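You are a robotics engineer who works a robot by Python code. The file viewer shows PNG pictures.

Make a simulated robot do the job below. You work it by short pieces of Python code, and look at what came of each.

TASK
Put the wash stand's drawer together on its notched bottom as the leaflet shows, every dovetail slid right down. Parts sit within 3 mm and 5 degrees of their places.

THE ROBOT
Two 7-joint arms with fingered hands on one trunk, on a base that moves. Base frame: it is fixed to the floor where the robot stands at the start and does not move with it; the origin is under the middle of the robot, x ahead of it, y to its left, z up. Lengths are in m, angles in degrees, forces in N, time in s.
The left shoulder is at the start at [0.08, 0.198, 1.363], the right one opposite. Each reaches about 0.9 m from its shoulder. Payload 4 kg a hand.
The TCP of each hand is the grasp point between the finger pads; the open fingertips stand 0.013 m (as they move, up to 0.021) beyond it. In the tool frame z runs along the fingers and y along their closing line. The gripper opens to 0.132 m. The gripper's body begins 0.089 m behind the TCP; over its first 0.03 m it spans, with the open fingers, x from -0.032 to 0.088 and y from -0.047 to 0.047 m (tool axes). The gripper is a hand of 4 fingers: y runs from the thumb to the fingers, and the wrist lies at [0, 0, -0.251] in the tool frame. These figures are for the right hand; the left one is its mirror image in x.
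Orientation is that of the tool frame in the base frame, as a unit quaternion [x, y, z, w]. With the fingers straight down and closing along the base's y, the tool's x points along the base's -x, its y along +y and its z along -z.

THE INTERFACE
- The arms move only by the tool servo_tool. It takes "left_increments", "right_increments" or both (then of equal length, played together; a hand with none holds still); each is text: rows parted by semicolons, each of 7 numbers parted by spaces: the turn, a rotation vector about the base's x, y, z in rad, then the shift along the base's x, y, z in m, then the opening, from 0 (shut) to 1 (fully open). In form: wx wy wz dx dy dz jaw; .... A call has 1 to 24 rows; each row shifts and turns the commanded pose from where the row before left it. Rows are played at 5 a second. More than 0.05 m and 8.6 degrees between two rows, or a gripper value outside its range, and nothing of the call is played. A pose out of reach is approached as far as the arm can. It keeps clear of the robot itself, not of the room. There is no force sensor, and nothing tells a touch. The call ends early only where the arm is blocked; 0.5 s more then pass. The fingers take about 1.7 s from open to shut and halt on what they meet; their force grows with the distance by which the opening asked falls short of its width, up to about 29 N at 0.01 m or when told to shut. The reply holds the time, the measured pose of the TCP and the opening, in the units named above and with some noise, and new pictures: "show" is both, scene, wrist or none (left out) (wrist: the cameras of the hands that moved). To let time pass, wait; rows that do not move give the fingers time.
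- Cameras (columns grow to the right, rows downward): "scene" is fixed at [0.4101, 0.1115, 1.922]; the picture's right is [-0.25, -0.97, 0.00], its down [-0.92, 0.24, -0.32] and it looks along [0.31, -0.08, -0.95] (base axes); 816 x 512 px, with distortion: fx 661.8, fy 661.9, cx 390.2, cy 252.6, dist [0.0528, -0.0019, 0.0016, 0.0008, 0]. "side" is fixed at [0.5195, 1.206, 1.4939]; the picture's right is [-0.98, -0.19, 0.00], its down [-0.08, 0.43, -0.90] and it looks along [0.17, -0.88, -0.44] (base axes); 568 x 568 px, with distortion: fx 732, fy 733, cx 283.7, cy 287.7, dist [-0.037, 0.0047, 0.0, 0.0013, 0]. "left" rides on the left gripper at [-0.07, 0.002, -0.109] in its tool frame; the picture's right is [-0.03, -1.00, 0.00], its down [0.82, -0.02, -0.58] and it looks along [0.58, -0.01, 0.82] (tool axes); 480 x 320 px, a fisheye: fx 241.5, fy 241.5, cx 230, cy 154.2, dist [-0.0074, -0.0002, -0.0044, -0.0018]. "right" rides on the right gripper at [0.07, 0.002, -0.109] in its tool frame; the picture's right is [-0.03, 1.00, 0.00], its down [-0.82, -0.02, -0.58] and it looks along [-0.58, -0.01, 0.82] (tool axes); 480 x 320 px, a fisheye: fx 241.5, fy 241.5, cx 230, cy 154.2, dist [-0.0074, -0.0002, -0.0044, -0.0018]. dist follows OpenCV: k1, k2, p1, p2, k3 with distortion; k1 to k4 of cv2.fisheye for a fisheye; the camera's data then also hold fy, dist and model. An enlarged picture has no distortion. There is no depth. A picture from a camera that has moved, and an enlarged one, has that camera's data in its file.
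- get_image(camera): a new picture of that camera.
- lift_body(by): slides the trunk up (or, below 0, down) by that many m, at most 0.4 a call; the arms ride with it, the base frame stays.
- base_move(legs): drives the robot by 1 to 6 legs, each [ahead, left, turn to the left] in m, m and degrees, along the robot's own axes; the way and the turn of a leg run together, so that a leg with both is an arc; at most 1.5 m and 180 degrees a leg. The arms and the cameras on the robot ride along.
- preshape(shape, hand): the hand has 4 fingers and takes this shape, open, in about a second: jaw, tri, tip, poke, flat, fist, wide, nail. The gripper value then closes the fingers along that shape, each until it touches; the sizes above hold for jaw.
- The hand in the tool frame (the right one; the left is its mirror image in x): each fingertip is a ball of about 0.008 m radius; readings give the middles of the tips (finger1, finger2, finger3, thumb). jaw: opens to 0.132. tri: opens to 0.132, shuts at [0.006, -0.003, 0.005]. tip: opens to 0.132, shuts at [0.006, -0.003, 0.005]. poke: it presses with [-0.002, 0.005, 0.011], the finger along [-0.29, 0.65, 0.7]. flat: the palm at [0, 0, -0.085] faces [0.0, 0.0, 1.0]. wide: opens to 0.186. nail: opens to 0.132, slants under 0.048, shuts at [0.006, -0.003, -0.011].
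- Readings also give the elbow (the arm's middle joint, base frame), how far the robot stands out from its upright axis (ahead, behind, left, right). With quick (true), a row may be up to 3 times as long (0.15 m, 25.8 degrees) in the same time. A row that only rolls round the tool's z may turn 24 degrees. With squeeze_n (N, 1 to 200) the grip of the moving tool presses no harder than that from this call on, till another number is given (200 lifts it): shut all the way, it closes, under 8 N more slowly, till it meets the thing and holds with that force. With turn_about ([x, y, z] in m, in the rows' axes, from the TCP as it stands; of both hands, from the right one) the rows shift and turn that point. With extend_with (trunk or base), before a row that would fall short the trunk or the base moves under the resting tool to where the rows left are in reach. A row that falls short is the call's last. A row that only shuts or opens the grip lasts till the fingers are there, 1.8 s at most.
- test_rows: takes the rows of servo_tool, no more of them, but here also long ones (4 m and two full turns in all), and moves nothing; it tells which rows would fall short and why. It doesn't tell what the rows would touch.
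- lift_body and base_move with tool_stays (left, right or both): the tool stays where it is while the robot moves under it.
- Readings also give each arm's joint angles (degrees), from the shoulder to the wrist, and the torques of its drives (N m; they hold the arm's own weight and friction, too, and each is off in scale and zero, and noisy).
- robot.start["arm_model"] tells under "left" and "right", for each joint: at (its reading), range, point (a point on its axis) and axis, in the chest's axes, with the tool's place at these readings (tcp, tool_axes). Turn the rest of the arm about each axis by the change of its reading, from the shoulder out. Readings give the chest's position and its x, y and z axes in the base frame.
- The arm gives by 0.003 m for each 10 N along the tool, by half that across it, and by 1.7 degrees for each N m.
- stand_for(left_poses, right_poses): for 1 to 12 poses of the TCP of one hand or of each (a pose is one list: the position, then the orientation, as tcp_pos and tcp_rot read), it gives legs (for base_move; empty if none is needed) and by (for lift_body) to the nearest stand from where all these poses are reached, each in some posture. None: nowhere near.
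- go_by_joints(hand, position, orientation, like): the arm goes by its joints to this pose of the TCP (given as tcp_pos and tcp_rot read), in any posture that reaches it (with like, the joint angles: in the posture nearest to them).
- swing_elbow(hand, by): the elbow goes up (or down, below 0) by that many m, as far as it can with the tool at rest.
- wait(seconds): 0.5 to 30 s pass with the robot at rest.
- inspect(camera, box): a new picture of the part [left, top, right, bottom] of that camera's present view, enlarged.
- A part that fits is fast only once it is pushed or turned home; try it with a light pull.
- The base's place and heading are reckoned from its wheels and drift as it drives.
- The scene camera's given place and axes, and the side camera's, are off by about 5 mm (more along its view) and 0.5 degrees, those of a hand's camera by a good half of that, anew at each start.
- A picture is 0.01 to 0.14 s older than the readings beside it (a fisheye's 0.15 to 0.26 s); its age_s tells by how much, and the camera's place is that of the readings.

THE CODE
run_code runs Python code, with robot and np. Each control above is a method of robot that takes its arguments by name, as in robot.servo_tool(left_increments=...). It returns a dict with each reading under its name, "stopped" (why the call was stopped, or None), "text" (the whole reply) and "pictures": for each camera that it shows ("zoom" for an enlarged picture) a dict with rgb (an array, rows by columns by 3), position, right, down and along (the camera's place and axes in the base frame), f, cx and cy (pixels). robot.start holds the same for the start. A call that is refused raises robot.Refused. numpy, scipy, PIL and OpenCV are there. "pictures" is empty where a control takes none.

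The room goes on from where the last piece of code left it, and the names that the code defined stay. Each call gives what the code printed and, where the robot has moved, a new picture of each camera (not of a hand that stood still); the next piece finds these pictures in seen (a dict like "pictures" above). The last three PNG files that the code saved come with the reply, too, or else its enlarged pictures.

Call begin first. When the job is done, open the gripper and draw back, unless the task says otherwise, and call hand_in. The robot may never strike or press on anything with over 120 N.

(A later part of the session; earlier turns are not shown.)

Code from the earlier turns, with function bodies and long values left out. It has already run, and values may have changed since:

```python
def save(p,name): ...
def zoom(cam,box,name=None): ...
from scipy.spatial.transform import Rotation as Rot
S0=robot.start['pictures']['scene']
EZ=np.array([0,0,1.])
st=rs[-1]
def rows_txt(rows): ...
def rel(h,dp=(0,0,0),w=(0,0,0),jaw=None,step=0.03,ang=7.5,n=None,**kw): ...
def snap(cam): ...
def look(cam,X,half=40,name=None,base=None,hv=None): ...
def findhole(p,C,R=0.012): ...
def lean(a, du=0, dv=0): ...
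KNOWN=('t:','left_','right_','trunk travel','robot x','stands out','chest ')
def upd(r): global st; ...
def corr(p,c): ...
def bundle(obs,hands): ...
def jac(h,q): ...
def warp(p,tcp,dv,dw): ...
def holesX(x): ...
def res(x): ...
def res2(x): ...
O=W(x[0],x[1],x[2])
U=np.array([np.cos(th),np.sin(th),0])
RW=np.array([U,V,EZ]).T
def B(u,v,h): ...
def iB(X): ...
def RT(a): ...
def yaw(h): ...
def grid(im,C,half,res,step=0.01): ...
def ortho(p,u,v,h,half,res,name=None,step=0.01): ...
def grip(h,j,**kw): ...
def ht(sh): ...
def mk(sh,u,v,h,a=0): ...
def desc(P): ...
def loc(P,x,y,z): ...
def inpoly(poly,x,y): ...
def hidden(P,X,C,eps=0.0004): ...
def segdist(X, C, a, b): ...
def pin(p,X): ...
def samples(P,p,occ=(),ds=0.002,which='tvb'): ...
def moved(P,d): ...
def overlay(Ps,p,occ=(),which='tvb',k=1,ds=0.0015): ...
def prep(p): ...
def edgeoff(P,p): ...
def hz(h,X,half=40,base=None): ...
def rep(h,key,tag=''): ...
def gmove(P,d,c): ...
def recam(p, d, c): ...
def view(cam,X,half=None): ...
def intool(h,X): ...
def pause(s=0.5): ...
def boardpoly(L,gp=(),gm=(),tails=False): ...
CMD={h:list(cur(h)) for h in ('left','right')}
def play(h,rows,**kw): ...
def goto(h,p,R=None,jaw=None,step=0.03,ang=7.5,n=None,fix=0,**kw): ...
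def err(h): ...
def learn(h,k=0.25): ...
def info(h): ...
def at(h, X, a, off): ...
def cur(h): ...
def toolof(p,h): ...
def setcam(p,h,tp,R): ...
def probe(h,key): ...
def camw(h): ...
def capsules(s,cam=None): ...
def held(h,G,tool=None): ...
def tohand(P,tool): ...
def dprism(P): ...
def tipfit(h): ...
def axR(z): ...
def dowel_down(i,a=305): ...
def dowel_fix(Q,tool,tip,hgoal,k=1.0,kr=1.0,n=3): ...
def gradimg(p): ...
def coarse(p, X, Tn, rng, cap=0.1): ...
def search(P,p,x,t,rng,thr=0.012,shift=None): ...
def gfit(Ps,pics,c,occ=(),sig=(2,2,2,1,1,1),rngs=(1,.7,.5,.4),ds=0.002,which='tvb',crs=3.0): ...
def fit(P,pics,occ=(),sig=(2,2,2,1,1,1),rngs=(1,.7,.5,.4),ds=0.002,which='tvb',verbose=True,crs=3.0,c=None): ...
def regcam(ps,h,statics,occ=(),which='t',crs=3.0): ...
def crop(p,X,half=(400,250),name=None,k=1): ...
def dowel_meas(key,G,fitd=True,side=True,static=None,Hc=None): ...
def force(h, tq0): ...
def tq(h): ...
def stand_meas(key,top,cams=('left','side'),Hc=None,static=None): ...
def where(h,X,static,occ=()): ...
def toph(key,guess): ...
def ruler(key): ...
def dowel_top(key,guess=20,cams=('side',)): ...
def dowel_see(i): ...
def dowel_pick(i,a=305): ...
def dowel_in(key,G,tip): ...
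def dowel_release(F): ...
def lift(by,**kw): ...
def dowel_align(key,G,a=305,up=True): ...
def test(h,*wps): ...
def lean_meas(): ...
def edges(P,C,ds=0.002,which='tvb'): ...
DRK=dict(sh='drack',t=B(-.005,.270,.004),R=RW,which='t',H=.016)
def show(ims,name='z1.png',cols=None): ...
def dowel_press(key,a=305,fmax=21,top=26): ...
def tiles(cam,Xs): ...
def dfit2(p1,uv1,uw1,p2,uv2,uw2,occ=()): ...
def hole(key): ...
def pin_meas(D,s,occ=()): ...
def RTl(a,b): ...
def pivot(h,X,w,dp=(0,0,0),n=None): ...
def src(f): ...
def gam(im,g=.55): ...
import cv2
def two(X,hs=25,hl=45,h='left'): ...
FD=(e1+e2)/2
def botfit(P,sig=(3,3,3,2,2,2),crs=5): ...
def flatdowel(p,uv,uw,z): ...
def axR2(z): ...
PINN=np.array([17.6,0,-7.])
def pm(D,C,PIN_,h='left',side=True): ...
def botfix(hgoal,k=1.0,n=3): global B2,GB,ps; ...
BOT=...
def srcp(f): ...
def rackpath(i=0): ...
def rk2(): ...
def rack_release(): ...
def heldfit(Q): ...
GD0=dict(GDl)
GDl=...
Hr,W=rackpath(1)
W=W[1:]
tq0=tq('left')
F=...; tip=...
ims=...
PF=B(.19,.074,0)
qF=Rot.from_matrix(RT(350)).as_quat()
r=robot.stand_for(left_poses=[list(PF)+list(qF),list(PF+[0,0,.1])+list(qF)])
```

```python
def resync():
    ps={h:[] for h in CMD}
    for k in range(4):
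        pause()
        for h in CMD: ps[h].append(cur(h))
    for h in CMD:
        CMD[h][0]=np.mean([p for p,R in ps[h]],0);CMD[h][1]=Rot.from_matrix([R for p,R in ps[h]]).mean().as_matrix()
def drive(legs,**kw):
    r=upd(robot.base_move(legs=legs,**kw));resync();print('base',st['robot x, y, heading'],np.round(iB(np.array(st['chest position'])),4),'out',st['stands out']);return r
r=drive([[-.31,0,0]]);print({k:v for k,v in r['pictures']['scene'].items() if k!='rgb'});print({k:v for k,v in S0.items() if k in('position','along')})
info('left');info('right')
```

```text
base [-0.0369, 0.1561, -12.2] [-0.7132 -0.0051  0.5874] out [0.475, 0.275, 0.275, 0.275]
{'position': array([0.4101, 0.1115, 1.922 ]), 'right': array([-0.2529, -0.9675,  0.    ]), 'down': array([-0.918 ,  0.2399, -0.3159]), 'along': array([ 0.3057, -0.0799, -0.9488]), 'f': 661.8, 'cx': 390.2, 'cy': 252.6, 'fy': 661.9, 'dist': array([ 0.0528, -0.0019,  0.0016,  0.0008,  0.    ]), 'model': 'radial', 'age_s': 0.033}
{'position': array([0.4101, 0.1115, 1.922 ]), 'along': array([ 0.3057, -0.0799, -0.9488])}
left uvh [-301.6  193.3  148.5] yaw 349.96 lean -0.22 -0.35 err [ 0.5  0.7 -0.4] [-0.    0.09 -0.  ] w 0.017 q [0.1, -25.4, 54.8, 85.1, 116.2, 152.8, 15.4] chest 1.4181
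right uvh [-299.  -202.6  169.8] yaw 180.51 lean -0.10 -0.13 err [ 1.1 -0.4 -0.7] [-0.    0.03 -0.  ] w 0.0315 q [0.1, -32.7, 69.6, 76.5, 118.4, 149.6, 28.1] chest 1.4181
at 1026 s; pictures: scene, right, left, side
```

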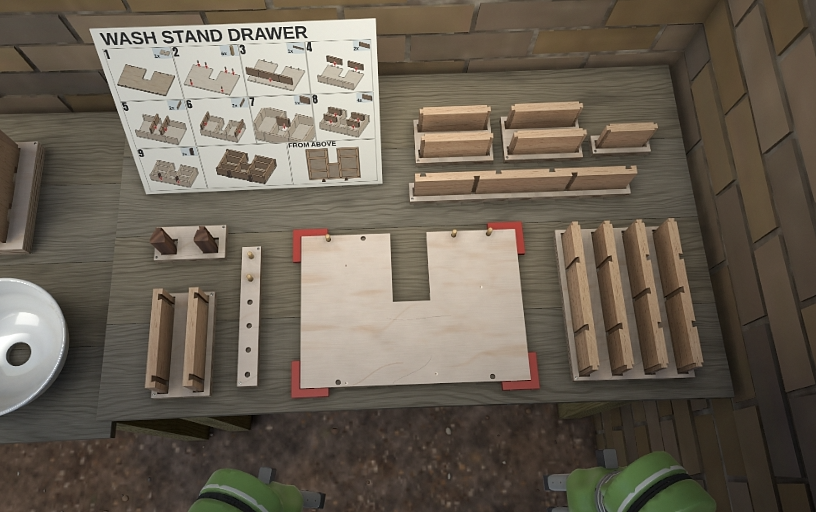

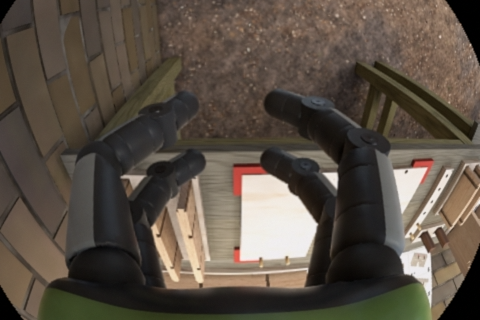

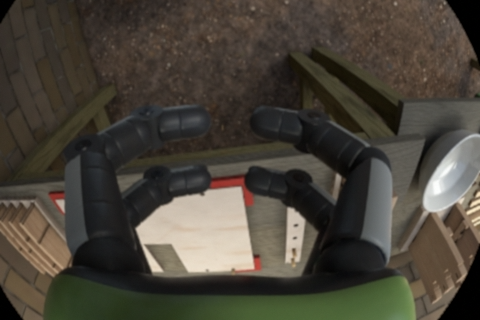

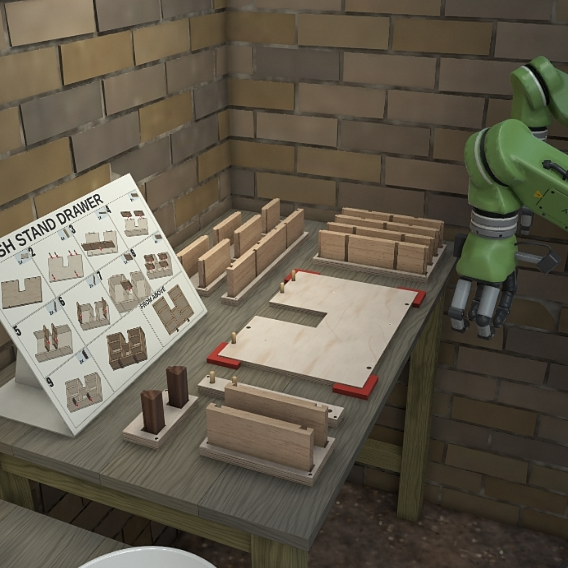

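```python
lift(-.4);info('left');pa=snap('left');lift(-.3);info('left');print(np.array(st['left_elbow']),np.array(st['right_elbow']))
show([cv2.resize(gam(pa['rgb'],.7),(960,640)),cv2.resize(gam(snap('left')['rgb'],.7),(960,640))],'z1.png',cols=2)
```

```text
trunk 1.0222
left uvh [-301.8  193.2 -251.4] yaw 349.96 lean -0.22 -0.35 err [ 0.2  0.3 -2.6] [-0.    0.05 -0.  ] w 0.017 q [0.2, -24.3, 52.6, 86.4, 115.7, 153.4, 14.9] chest 1.0222
trunk 0.7227
left uvh [-302.7  193.1 -552.1] yaw 349.96 lean -0.11 -0.35 err [-0.4  0.1 -2.3] [ 0.   -0.04  0.  ] w 0.017 q [0.2, -24.0, 51.7, 86.9, 115.7, 153.4, 14.8] chest 0.7227
[0.1287 0.3267 0.4395] [ 0.0417 -0.0583  0.4621]
at 1037 s; pictures: scene, right, left, side, z1.png
```

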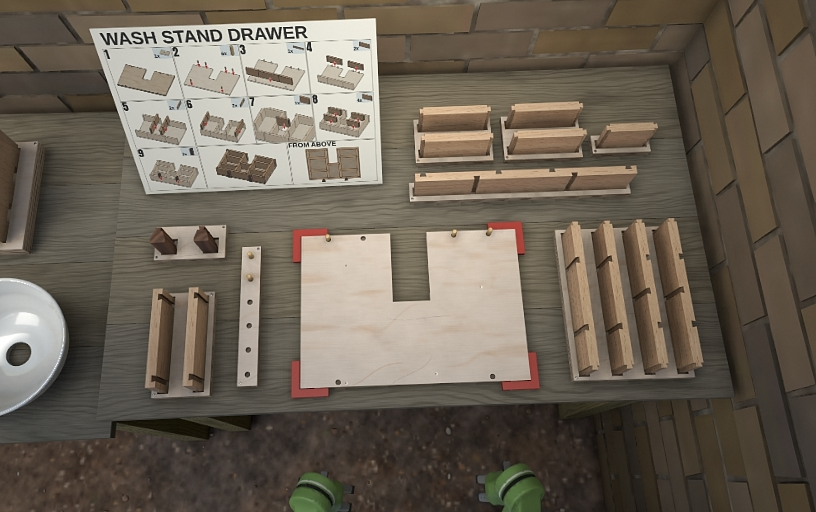

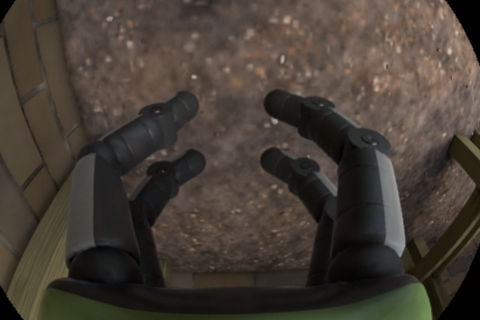

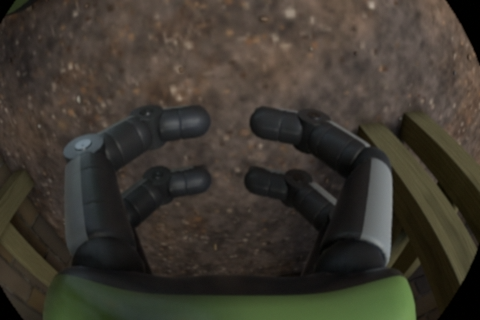

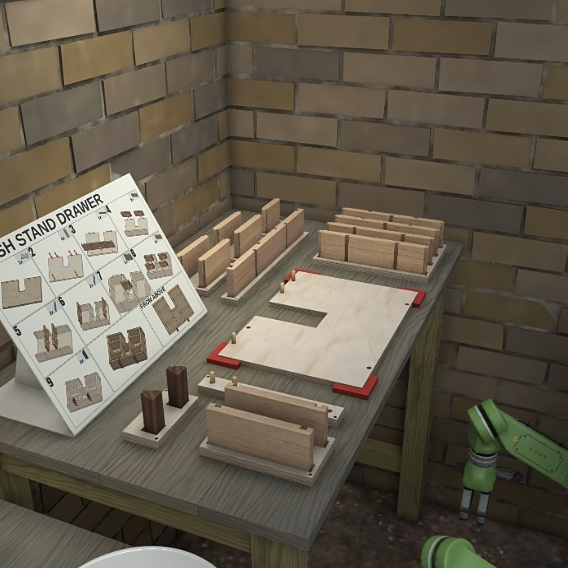

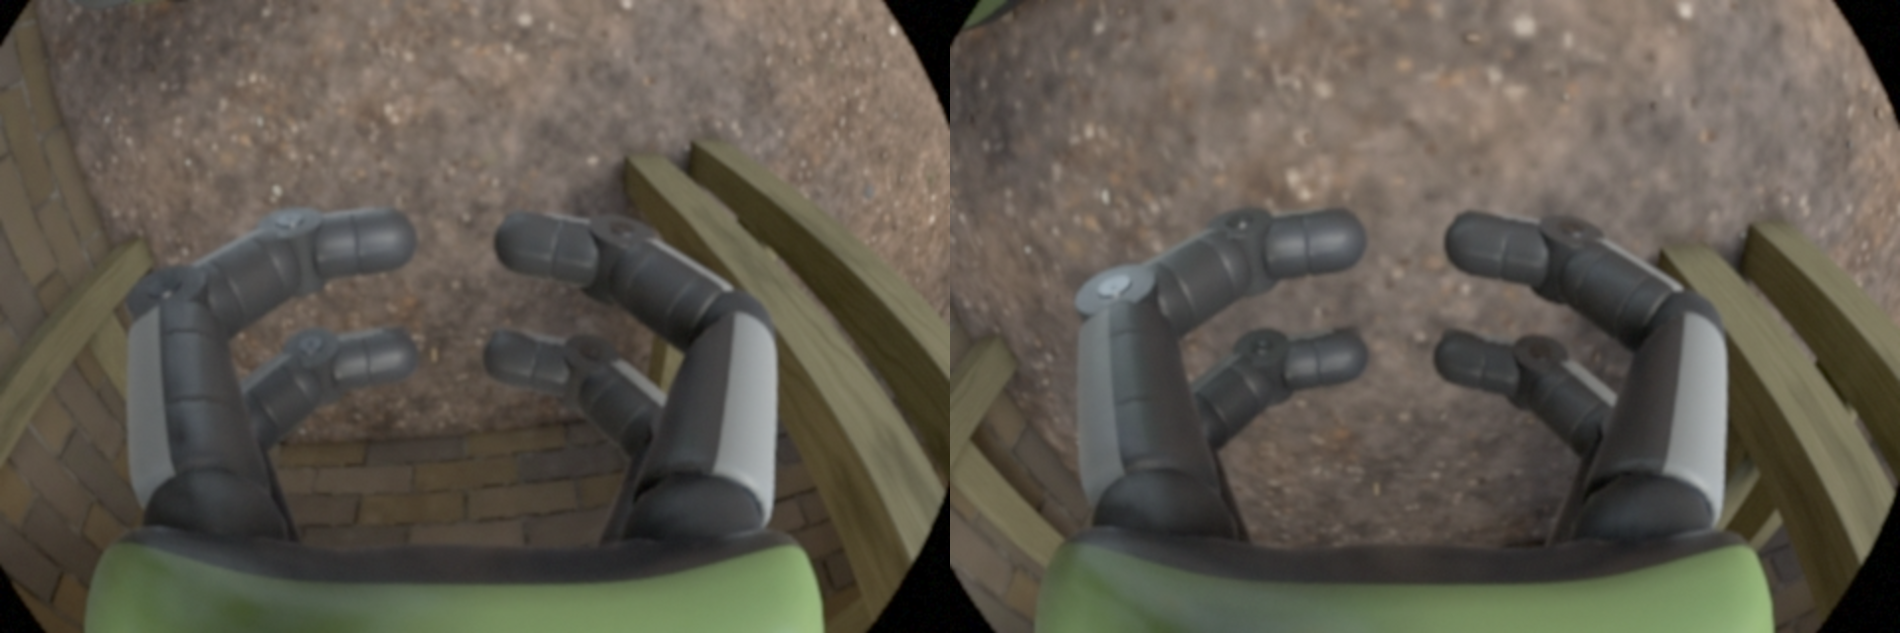

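```python
lift(-.11);print(np.array(st['left_elbow']),np.array(st['right_elbow']),st['trunk travel left (down, up)']);drive([[.26,-.02,0]]);info('left');info('right')
q=zoom('side',[330,200,568,568]);show([gam(q['rgb'],.7)],'z1.png')
```

```text
trunk 0.6141
[0.13   0.3276 0.3293] [ 0.0419 -0.0619  0.355 ] [-0.023, 0.817]
base [0.2185, 0.0838, -12.3] [-0.4547 -0.0247 -0.2161] out [0.474, 0.275, 0.275, 0.275]
left uvh [ -44.4  175.1 -661.9] yaw 350.07 lean -0.11 -0.35 err [-0. -0.  0.] [ 0. -0.  0.] w 0.017 q [0.2, -23.8, 51.5, 86.9, 115.9, 153.1, 15.1] chest 0.6146
right uvh [ -40.6 -219.2 -639.8] yaw 180.62 lean -0.10 -0.13 err [-0. -0.  0.] [ 0. -0. -0.] w 0.0315 q [0.1, -31.3, 66.7, 78.1, 118.0, 150.1, 27.8] chest 0.6146
at 1044 s; pictures: scene, right, left, side, z1.png
```

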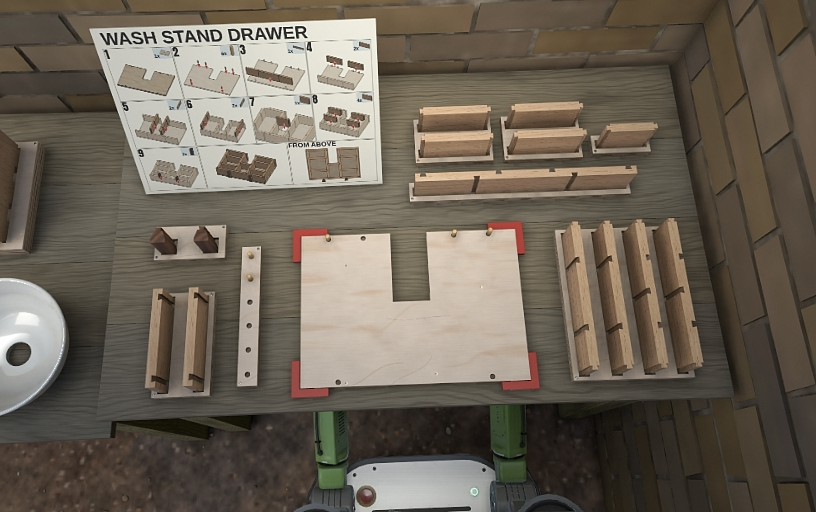

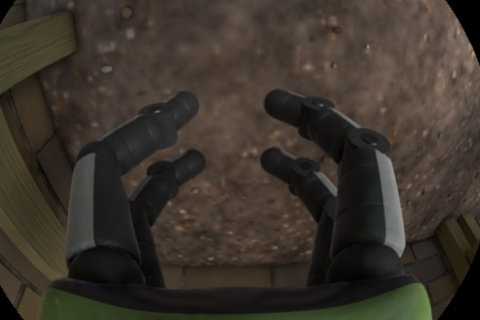

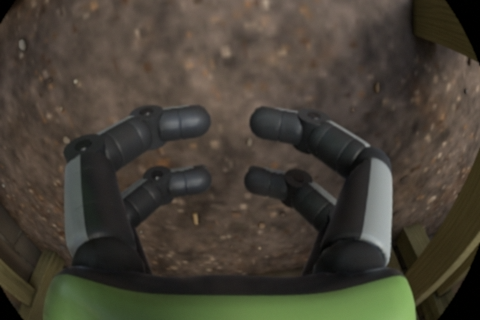

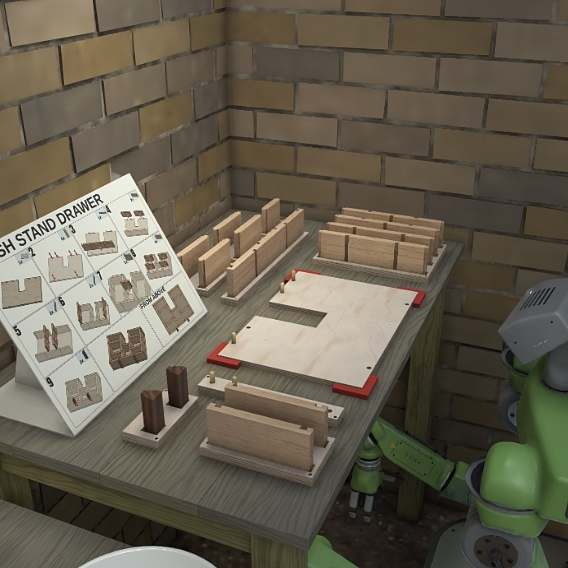

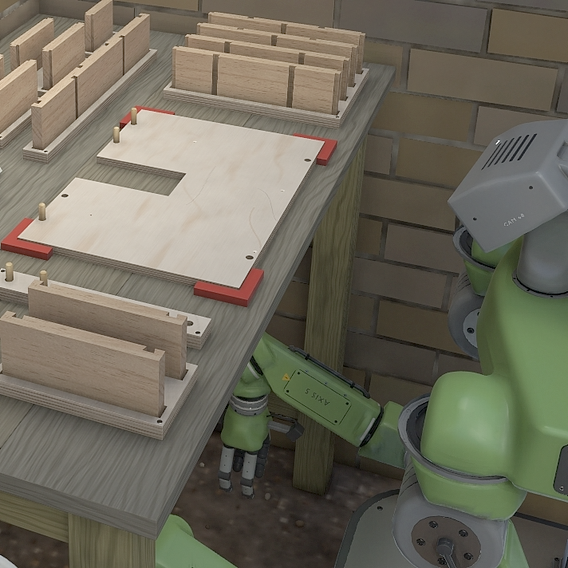

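```python
drive([[.08,0,0]]);lift(-.012)
def fz(u,v,z): X=B(u,v,0);X[2]=z;return X
W=[(fz(.10,.12,.13),RT(350)),(fz(.17,.075,.08),RT(350))]
if test('left',*W,(fz(.195,.07,-.004),RT(350))):
    for w in W: goto('left',*w,step=.02)
    pause();info('left');p2=view('left',FD,45);show([gam(p2['rgb'])],'z1.png')
```

```text
base [0.2907, 0.0694, -12.3] [-0.3756 -0.0235 -0.2179] out [0.474, 0.275, 0.275, 0.275]
trunk 0.6035
test left [ 195.   70. -835.] every row is in reach
left uvh [ 169.    73.8 -750.9] yaw 349.96 lean -0.11 -0.23 err [-1.  -1.2 -0.3] [-0.23  0.11 -0.04] w 0.017 q [-12.3, 15.7, 18.6, 64.4, 138.0, 122.1, 49.8] chest 0.6035
at 1053 s; pictures: scene, right, left, side, z1.png
```

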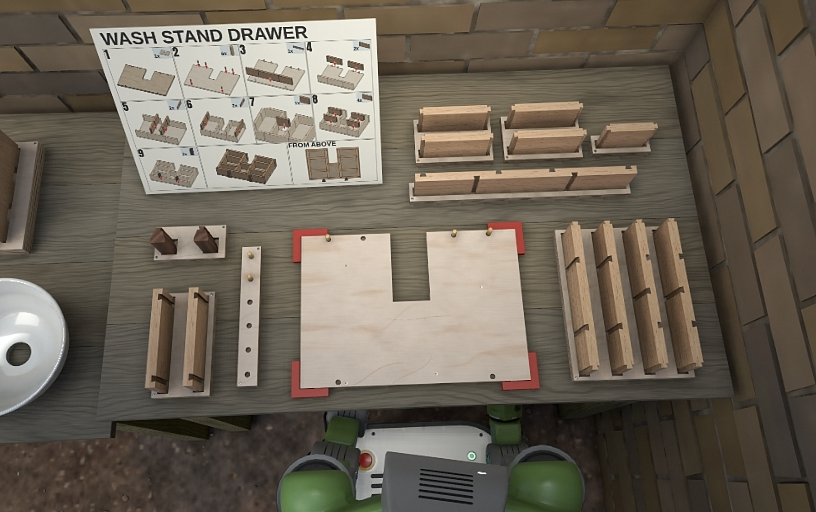

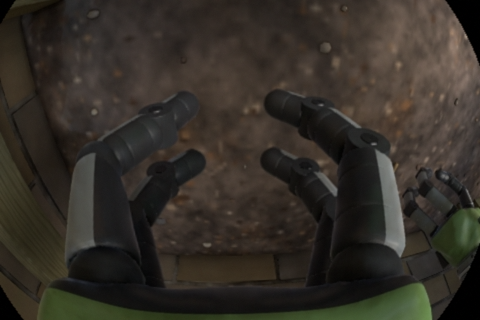

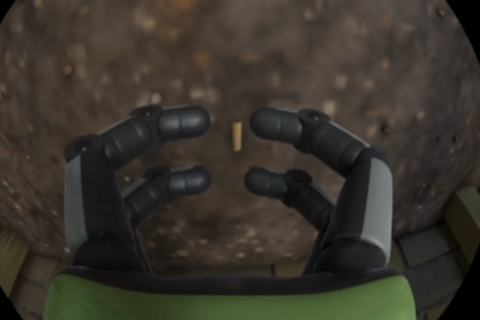

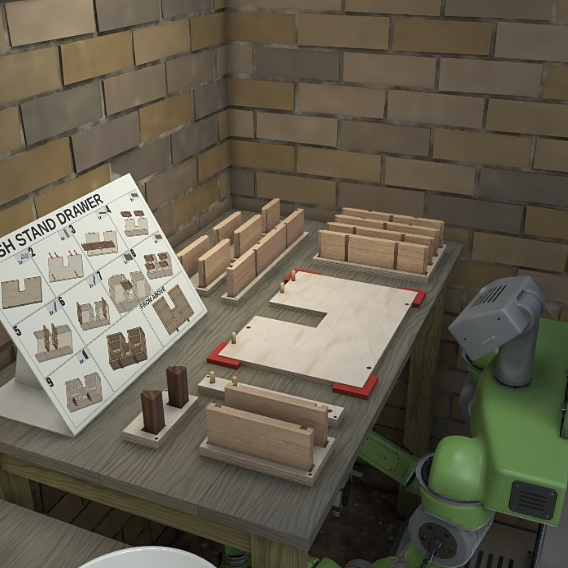

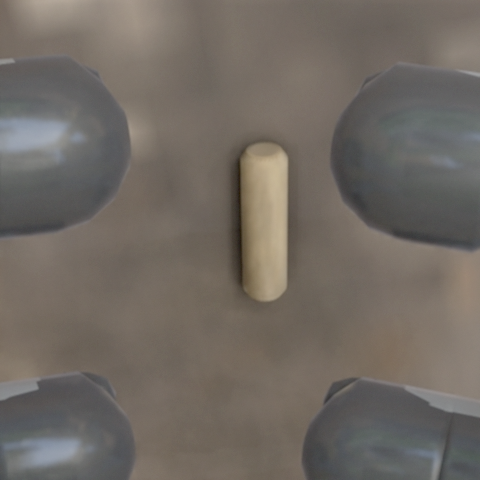

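```python
D=flatdowel(p2,(264,150),(265,294),.004);D=fit(D,[p2],sig=(1,1,.1,.1,.1,3),crs=1,verbose=False);print(iB(D['t'])*1000,iB(loc(D,0,0,-30))*1000,D['inl'])
ax=-D['R'][:,2]@RW;aD=np.degrees(np.arctan2(ax[1],ax[0]));C=loc(D,0,0,-7.5);print(aD)
goto('left',*at('left',C+[0,0,.03],aD,PINN),step=.01);pause();learn('left');goto('left',*at('left',C+[0,0,.022],aD,PINN),step=.005);pause()
e,ims=pm(D,C,PINN,side=False)
rel('left',CMD['left'][1]@np.array([e[0],e[1],e[2]-9])/1000,step=.005);pause();tq0=tq('left');e,i2=pm(D,C,PINN,side=False);info('left');show(ims+i2,'z1.png',cols=2)
```

```text
len 29.353537298725122
[ 196.1631   77.2015 -826.6658] [ 225.9395   73.5455 -826.6666] ['88/110']
-6.999747611963695
['90/110'] target-pinch [-1.01  0.6  21.61] reg [-0.  -0.9 -0.3]
['92/109'] target-pinch [ 1.38 -0.61 10.11] reg [-0.2 -0.6 -0.2]
left uvh [ 184.3   77.7 -825. ] yaw 352.75 lean 0.11 0.01 err [-0.7 -0.3 -0.7] [ 0.01 -0.11 -0.25] w 0.017 q [-11.7, 25.5, 6.5, 52.0, 148.8, 100.9, 62.8] chest 0.6035
at 1058 s; pictures: scene, left, side, z1.png
```

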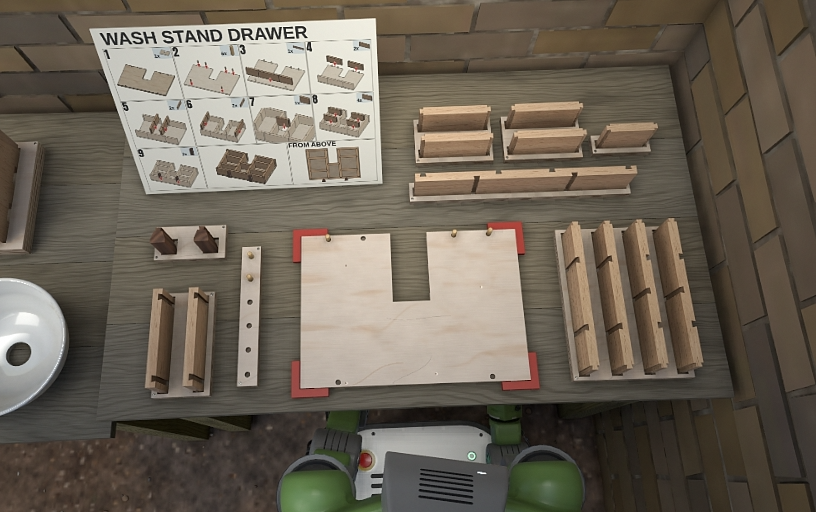

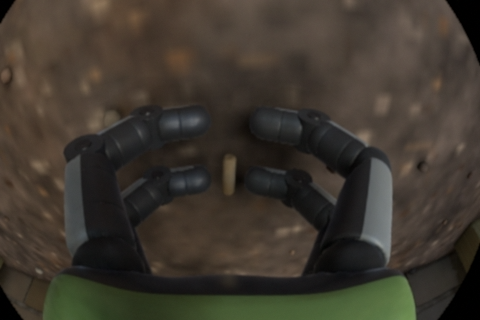

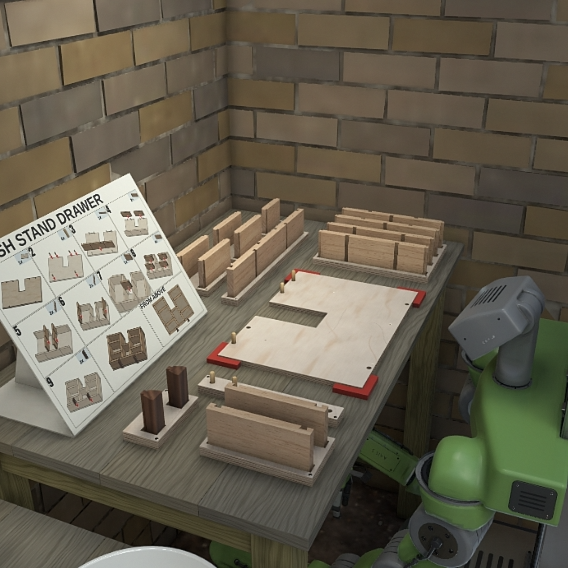

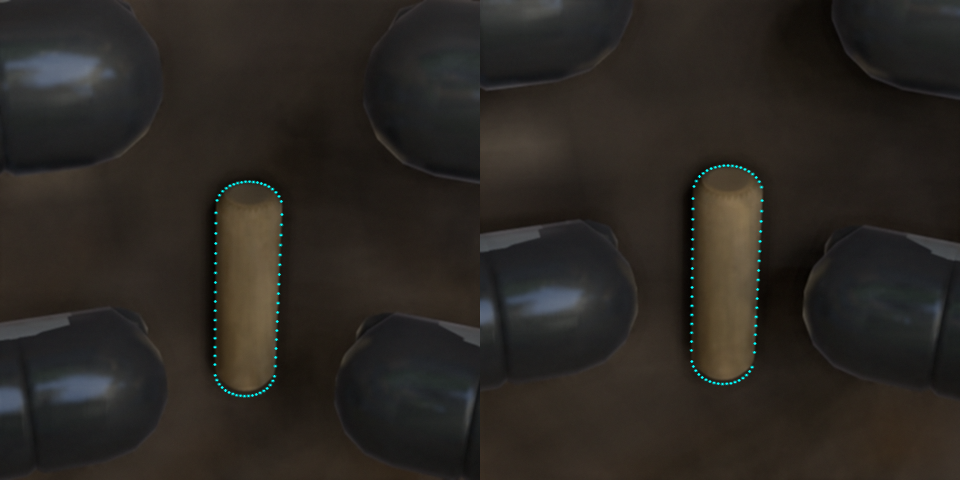

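```python
rel('left',CMD['left'][1]@np.array([e[0]*.8,e[1]*.7,e[2]-4])/1000,n=3);pause();print(np.round(force('left',tq0),1))
for k in range(8):
    rel('left',-EZ*.0012,n=1);pause();F=force('left',tq0);print(np.round(F,1),np.round(CMD['left'][0][2]*1000,1))
    if F[2]>3.3: break
e,ims=pm(D,C,PINN,side=False)
def heldfit1(Q):
    p=view('left',loc(Q,0,0,-12),40)
    Q=fit(Q,[p],sig=(2,2,1,4,4,4),crs=2,c=loc(Q,0,0,-8),verbose=False);G=tohand(Q,toolof(p,'left'));print(G['t']*1000,G['R'][:,2],Q['inl'])
    return G,[overlay([Q],p)]
if F[2]>3.3:
    grip('left',0,squeeze_n=5);pause();print(st['left_fingertips'])
    rel('left',EZ*.024,step=.008);pause();print(st['left_fingertips'])
    GDl,i2=heldfit1(held('left',GD0));ims+=i2
show(ims,'z1.png',cols=4)
```

```text
[-0.5  0.1  0.4]
[-0.5  0.3  0.4] -0.9
[-0.6  0.3  0.5] -2.1
[-0.6  0.3  0.7] -3.3
[-1.2  1.1  4.6] -4.5
['90/108'] target-pinch [ 0.22 -0.13 -0.17] reg [-0.4 -0.8 -0.5]
[[-0.0183, 0.0062, -0.011], [0.018, 0.0098, -0.0109], [0.0179, -0.0098, -0.0112], [-0.0181, -0.0076, -0.0111]]
[[-0.0184, 0.0057, -0.0096], [0.0179, 0.008, -0.011], [0.0173, -0.0089, -0.0111], [-0.0181, -0.0076, -0.0111]]
[10.2855  0.0553 -7.4415] [-0.9991 -0.0004 -0.0413] ['35/41']
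at 1068 s; pictures: scene, left, side, z1.png
```

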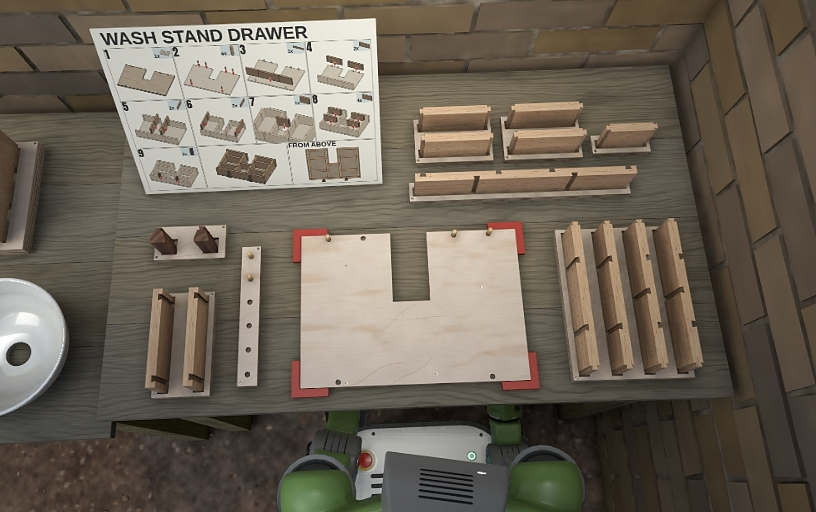

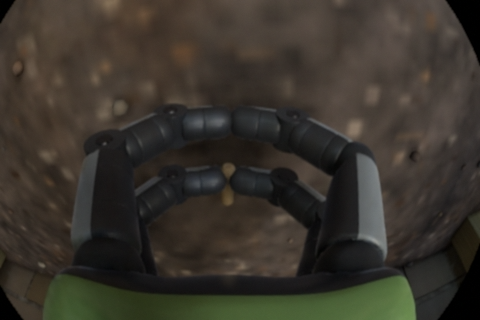

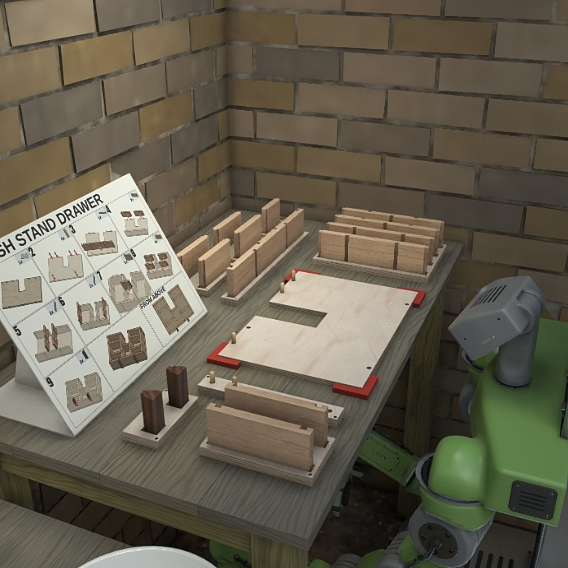

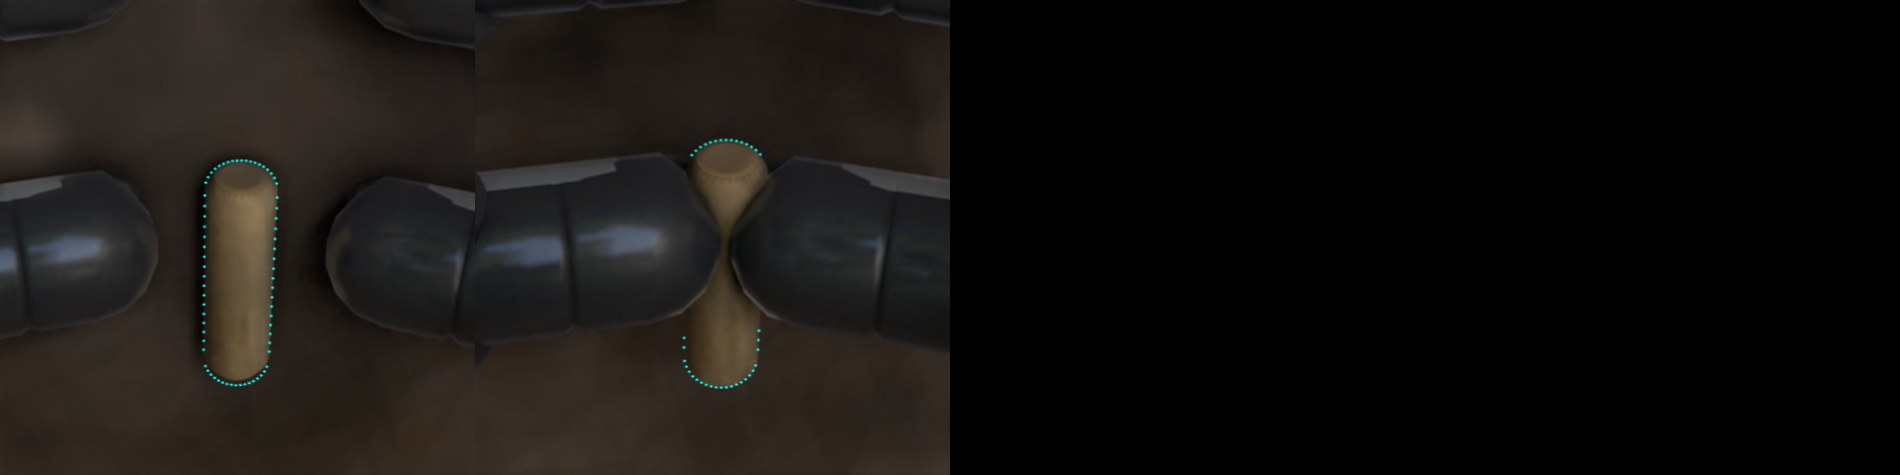

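```python
rel('left',EZ*.05,step=.012);goto('left',fz(.12,.12,.13),RT(350),step=.015);goto('left',fz(.04,.175,.16),RT(350),step=.015);pause();print(st['left_fingertips']);GDl,i1=heldfit1(held('left',GDl));info('left')
drive([[-.335,.022,0]]);GDl,i2=heldfit1(held('left',GDl));info('left');info('right');show(i1+i2,'z1.png',cols=2)
```

```text
[[-0.0184, 0.0057, -0.0096], [0.0179, 0.008, -0.011], [0.018, -0.0083, -0.0104], [-0.0181, -0.0076, -0.0111]]
[10.3816 -0.2439 -7.9646] [-0.9983 -0.0118 -0.0573] ['38/40']
left uvh [  40.9  175.  -671.5] yaw 350.30 lean -0.34 -0.01 err [ 0.9 -0.  -0.9] [-0.01  0.34  0.3 ] w 0.0001 q [0.0, -22.4, 50.6, 85.8, 116.7, 151.9, 16.4] chest 0.6068
base [-0.0268, 0.1615, -11.7] [-0.7123 -0.004  -0.2229] out [0.48, 0.275, 0.275, 0.275]
[10.8018  0.0821 -6.7463] [-0.9996 -0.0004 -0.0272] ['42/44']
left uvh [-295.1  195.9 -672.2] yaw 350.30 lean -0.34 -0.01 err [0. 0. 0.] [-0. -0. -0.] w 0.0001 q [0.0, -22.4, 50.6, 85.8, 116.7, 151.9, 16.4] chest 0.6078
right uvh [-296.7 -200.2 -651.9] yaw 180.74 lean -0.11 -0.01 err [0. 0. 0.] [-0. -0. -0.] w 0.0315 q [0.1, -30.7, 65.0, 78.9, 118.8, 149.1, 28.6] chest 0.6078
at 1078 s; pictures: scene, right, left, side, z1.png
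```

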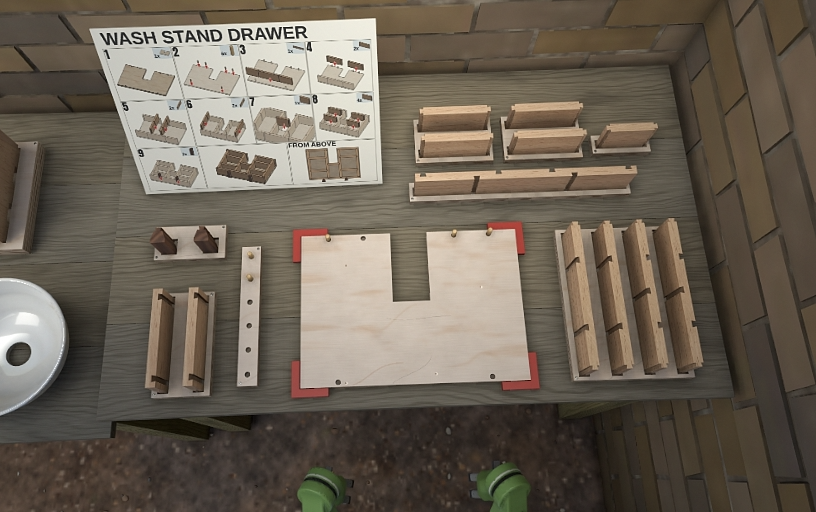

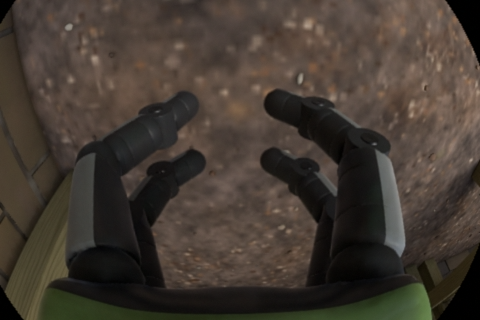

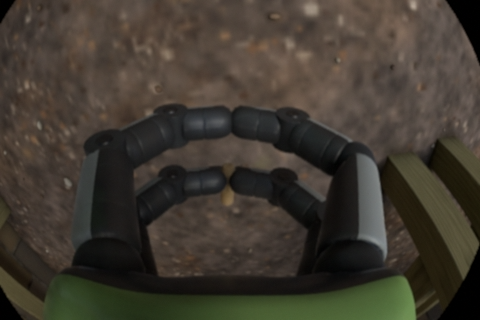

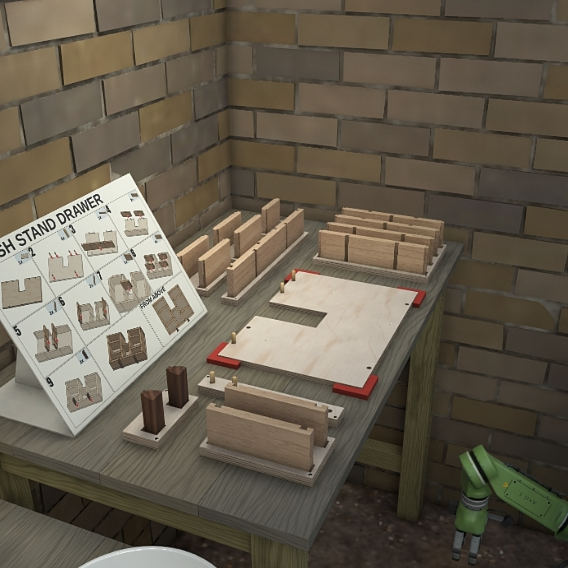

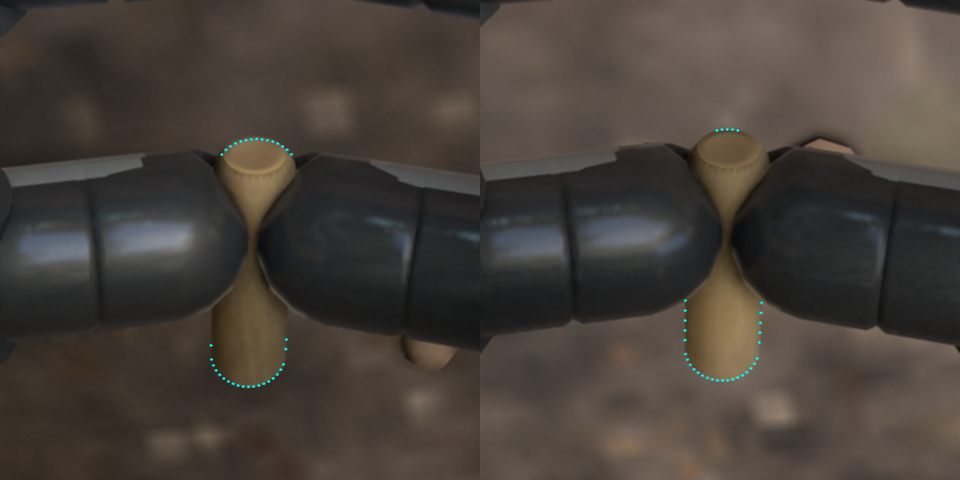

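```python
lift(.4);lift(.4);resync();info('left');info('right');print(st['left_fingertips'])
if iB(cur('left')[0])[2]>.11 and iB(cur('right')[0])[2]>.11:
    drive([[.308,0,-.6]]);info('left');info('right');GDl,i2=heldfit1(held('left',GDl))
```

```text
trunk 1.0038
trunk 1.4022
left uvh [-293.6  195.   127.8] yaw 350.30 lean -0.34 -0.01 err [0. 0. 0.] [-0. -0. -0.] w 0.0001 q [0.0, -23.8, 53.5, 84.3, 116.9, 151.6, 16.6] chest 1.4022
right uvh [-295.4 -198.9  148.5] yaw 180.74 lean -0.11 -0.01 err [-0.  0.  0.] [-0. -0. -0.] w 0.0315 q [0.1, -31.9, 67.4, 77.5, 119.1, 148.8, 28.9] chest 1.4022
[[-0.0184, 0.0057, -0.0096], [0.0179, 0.008, -0.011], [0.018, -0.0083, -0.0104], [-0.0181, -0.0076, -0.0111]]
base [0.27, 0.0948, -12.5] [-0.4021 -0.0041  0.5715] out [0.481, 0.275, 0.275, 0.275]
left uvh [ 16.3 193.8 128.1] yaw 349.82 lean -0.34 -0.12 err [ 0.1  0.  -0.1] [-0.  0. -0.] w 0.0001 q [0.0, -23.8, 53.4, 84.3, 116.9, 151.6, 16.7] chest 1.4022
right uvh [  12.3 -200.5  148.1] yaw 180.27 lean -0.10 -0.13 err [ 0.1 -0.  -0. ] [-0.  0. -0.] w 0.0315 q [0.1, -31.9, 67.5, 77.4, 119.1, 148.8, 28.8] chest 1.4022
[10.8971 -0.0017 -6.7412] [-0.9995 -0.0027 -0.0311] ['42/42']
at 1105 s; pictures: scene, right, left, side, 2184_zoom.png
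```

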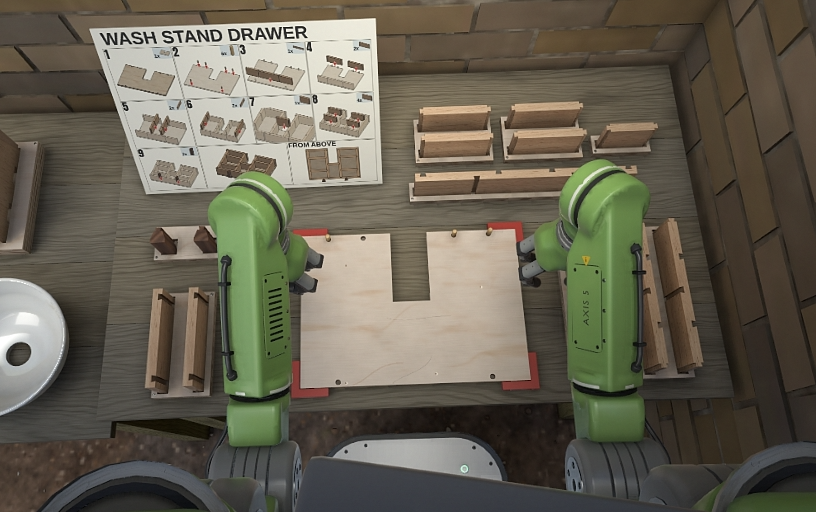

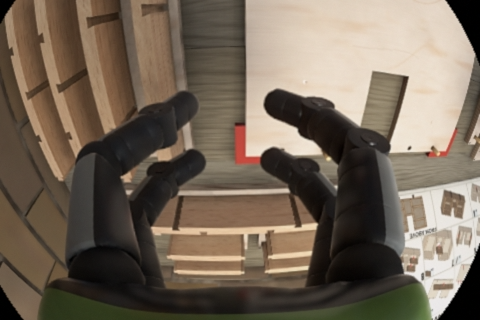

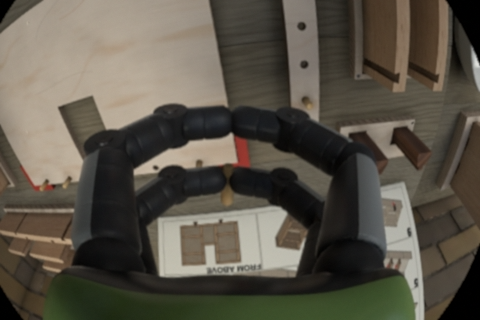

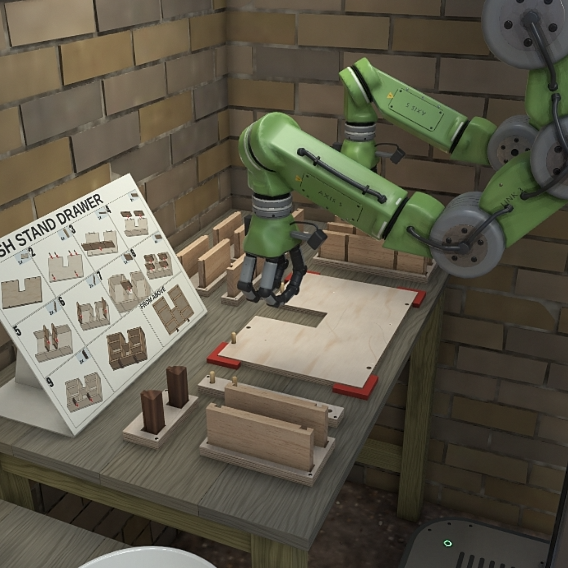

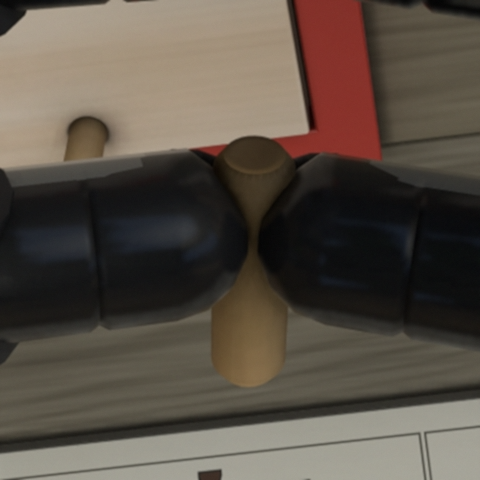

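```python
ODO=dict(R=np.eye(3),t=np.zeros(3))
def o2w(p): return ODO['R']@np.array(p,float)+ODO['t']
def upd(r):
    global st
    r=dict(r)
    for h in ('left','right'):
        if h+'_tcp_pos' in r:
            r[h+'_tcp_pos']=o2w(r[h+'_tcp_pos']);r[h+'_elbow']=o2w(r[h+'_elbow']);r[h+'_tcp_rot']=(Rot.from_matrix(ODO['R'])*Rot.from_quat(r[h+'_tcp_rot'])).as_quat()
    r['chest position']=o2w(r['chest position']);st=r
    for l in r['text'].split('\n'):
        if not l.startswith(KNOWN) and 'joints allow' not in l: print('  !',l)
    if r.get('stopped'): print('STOPPED:',r['stopped'])
    return r
def picw(p,cam):
    if cam in('left','right'):
        p=dict(p);p['position']=o2w(p['position'])
        for k in('right','down','along'): p[k]=ODO['R']@np.array(p[k])
    return p
def zoom(cam,box,name=None):
    p=picw(robot.inspect(camera=cam,box=box)['pictures']['zoom'],cam)
    if name: save(p,name)
    return p
def snap(cam): return picw(robot.get_image(camera=cam)['pictures'][cam],cam)
def rows_txt(rows): return '; '.join(' '.join('%.6f'%x for x in np.r_[ODO['R'].T@np.array(r[:3]),ODO['R'].T@np.array(r[3:6]),r[6]]) for r in rows)
def odo_apply(d,c):
    # the world seemed moved by d about c
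    Rw=Rot.from_rotvec(EZ*d[5]).as_matrix().T;dt=RW@np.r_[d[:2],0];f=lambda p:c+Rw@(p-c-dt)
    ODO['t']=f(ODO['t']);ODO['R']=Rw@ODO['R']
    for h in CMD: CMD[h][0]=f(CMD[h][0]);CMD[h][1]=Rw@CMD[h][1]
    pause()
def odo_meas(tg,statics,occ=(),crs=10,rep=2,s=8):
    ps=[]
    for k in range(rep):
        for h,X in tg:
            p=view(h,X,50);q=setcam(p,h,*CMD[h]);ps.append(q)
    d,cov,inl=gfit(statics,ps,O,occ=occ,sig=(s,s,1,.1,.1,.6),which='t',ds=.0015,crs=crs);print('seems moved',np.round(d[:3]*1000,2),np.round(np.degrees(d[3:]),3),inl)
    return d,ps
TG=[('left',B(.01,.03,0)),('left',B(-.03,.186,0)),('left',B(.10,.16,0)),('right',B(.11,-.16,0)),('right',B(.02,-.03,0)),('right',B(-.03,-.186,0))]
resync();d,ps=odo_meas(TG,[BOT],rep=1)
show([overlay([gmove(BOT,d,O)],p,which='t') for p in ps],'z1.png',cols=3)
```

```text
seems moved [-1.49  1.36  0.24] [0.031 0.267 0.597] ['60/102', '55/72', '11/54', '21/91', '129/137', '1/75']
at 1107 s; pictures: scene, side, z1.png
```

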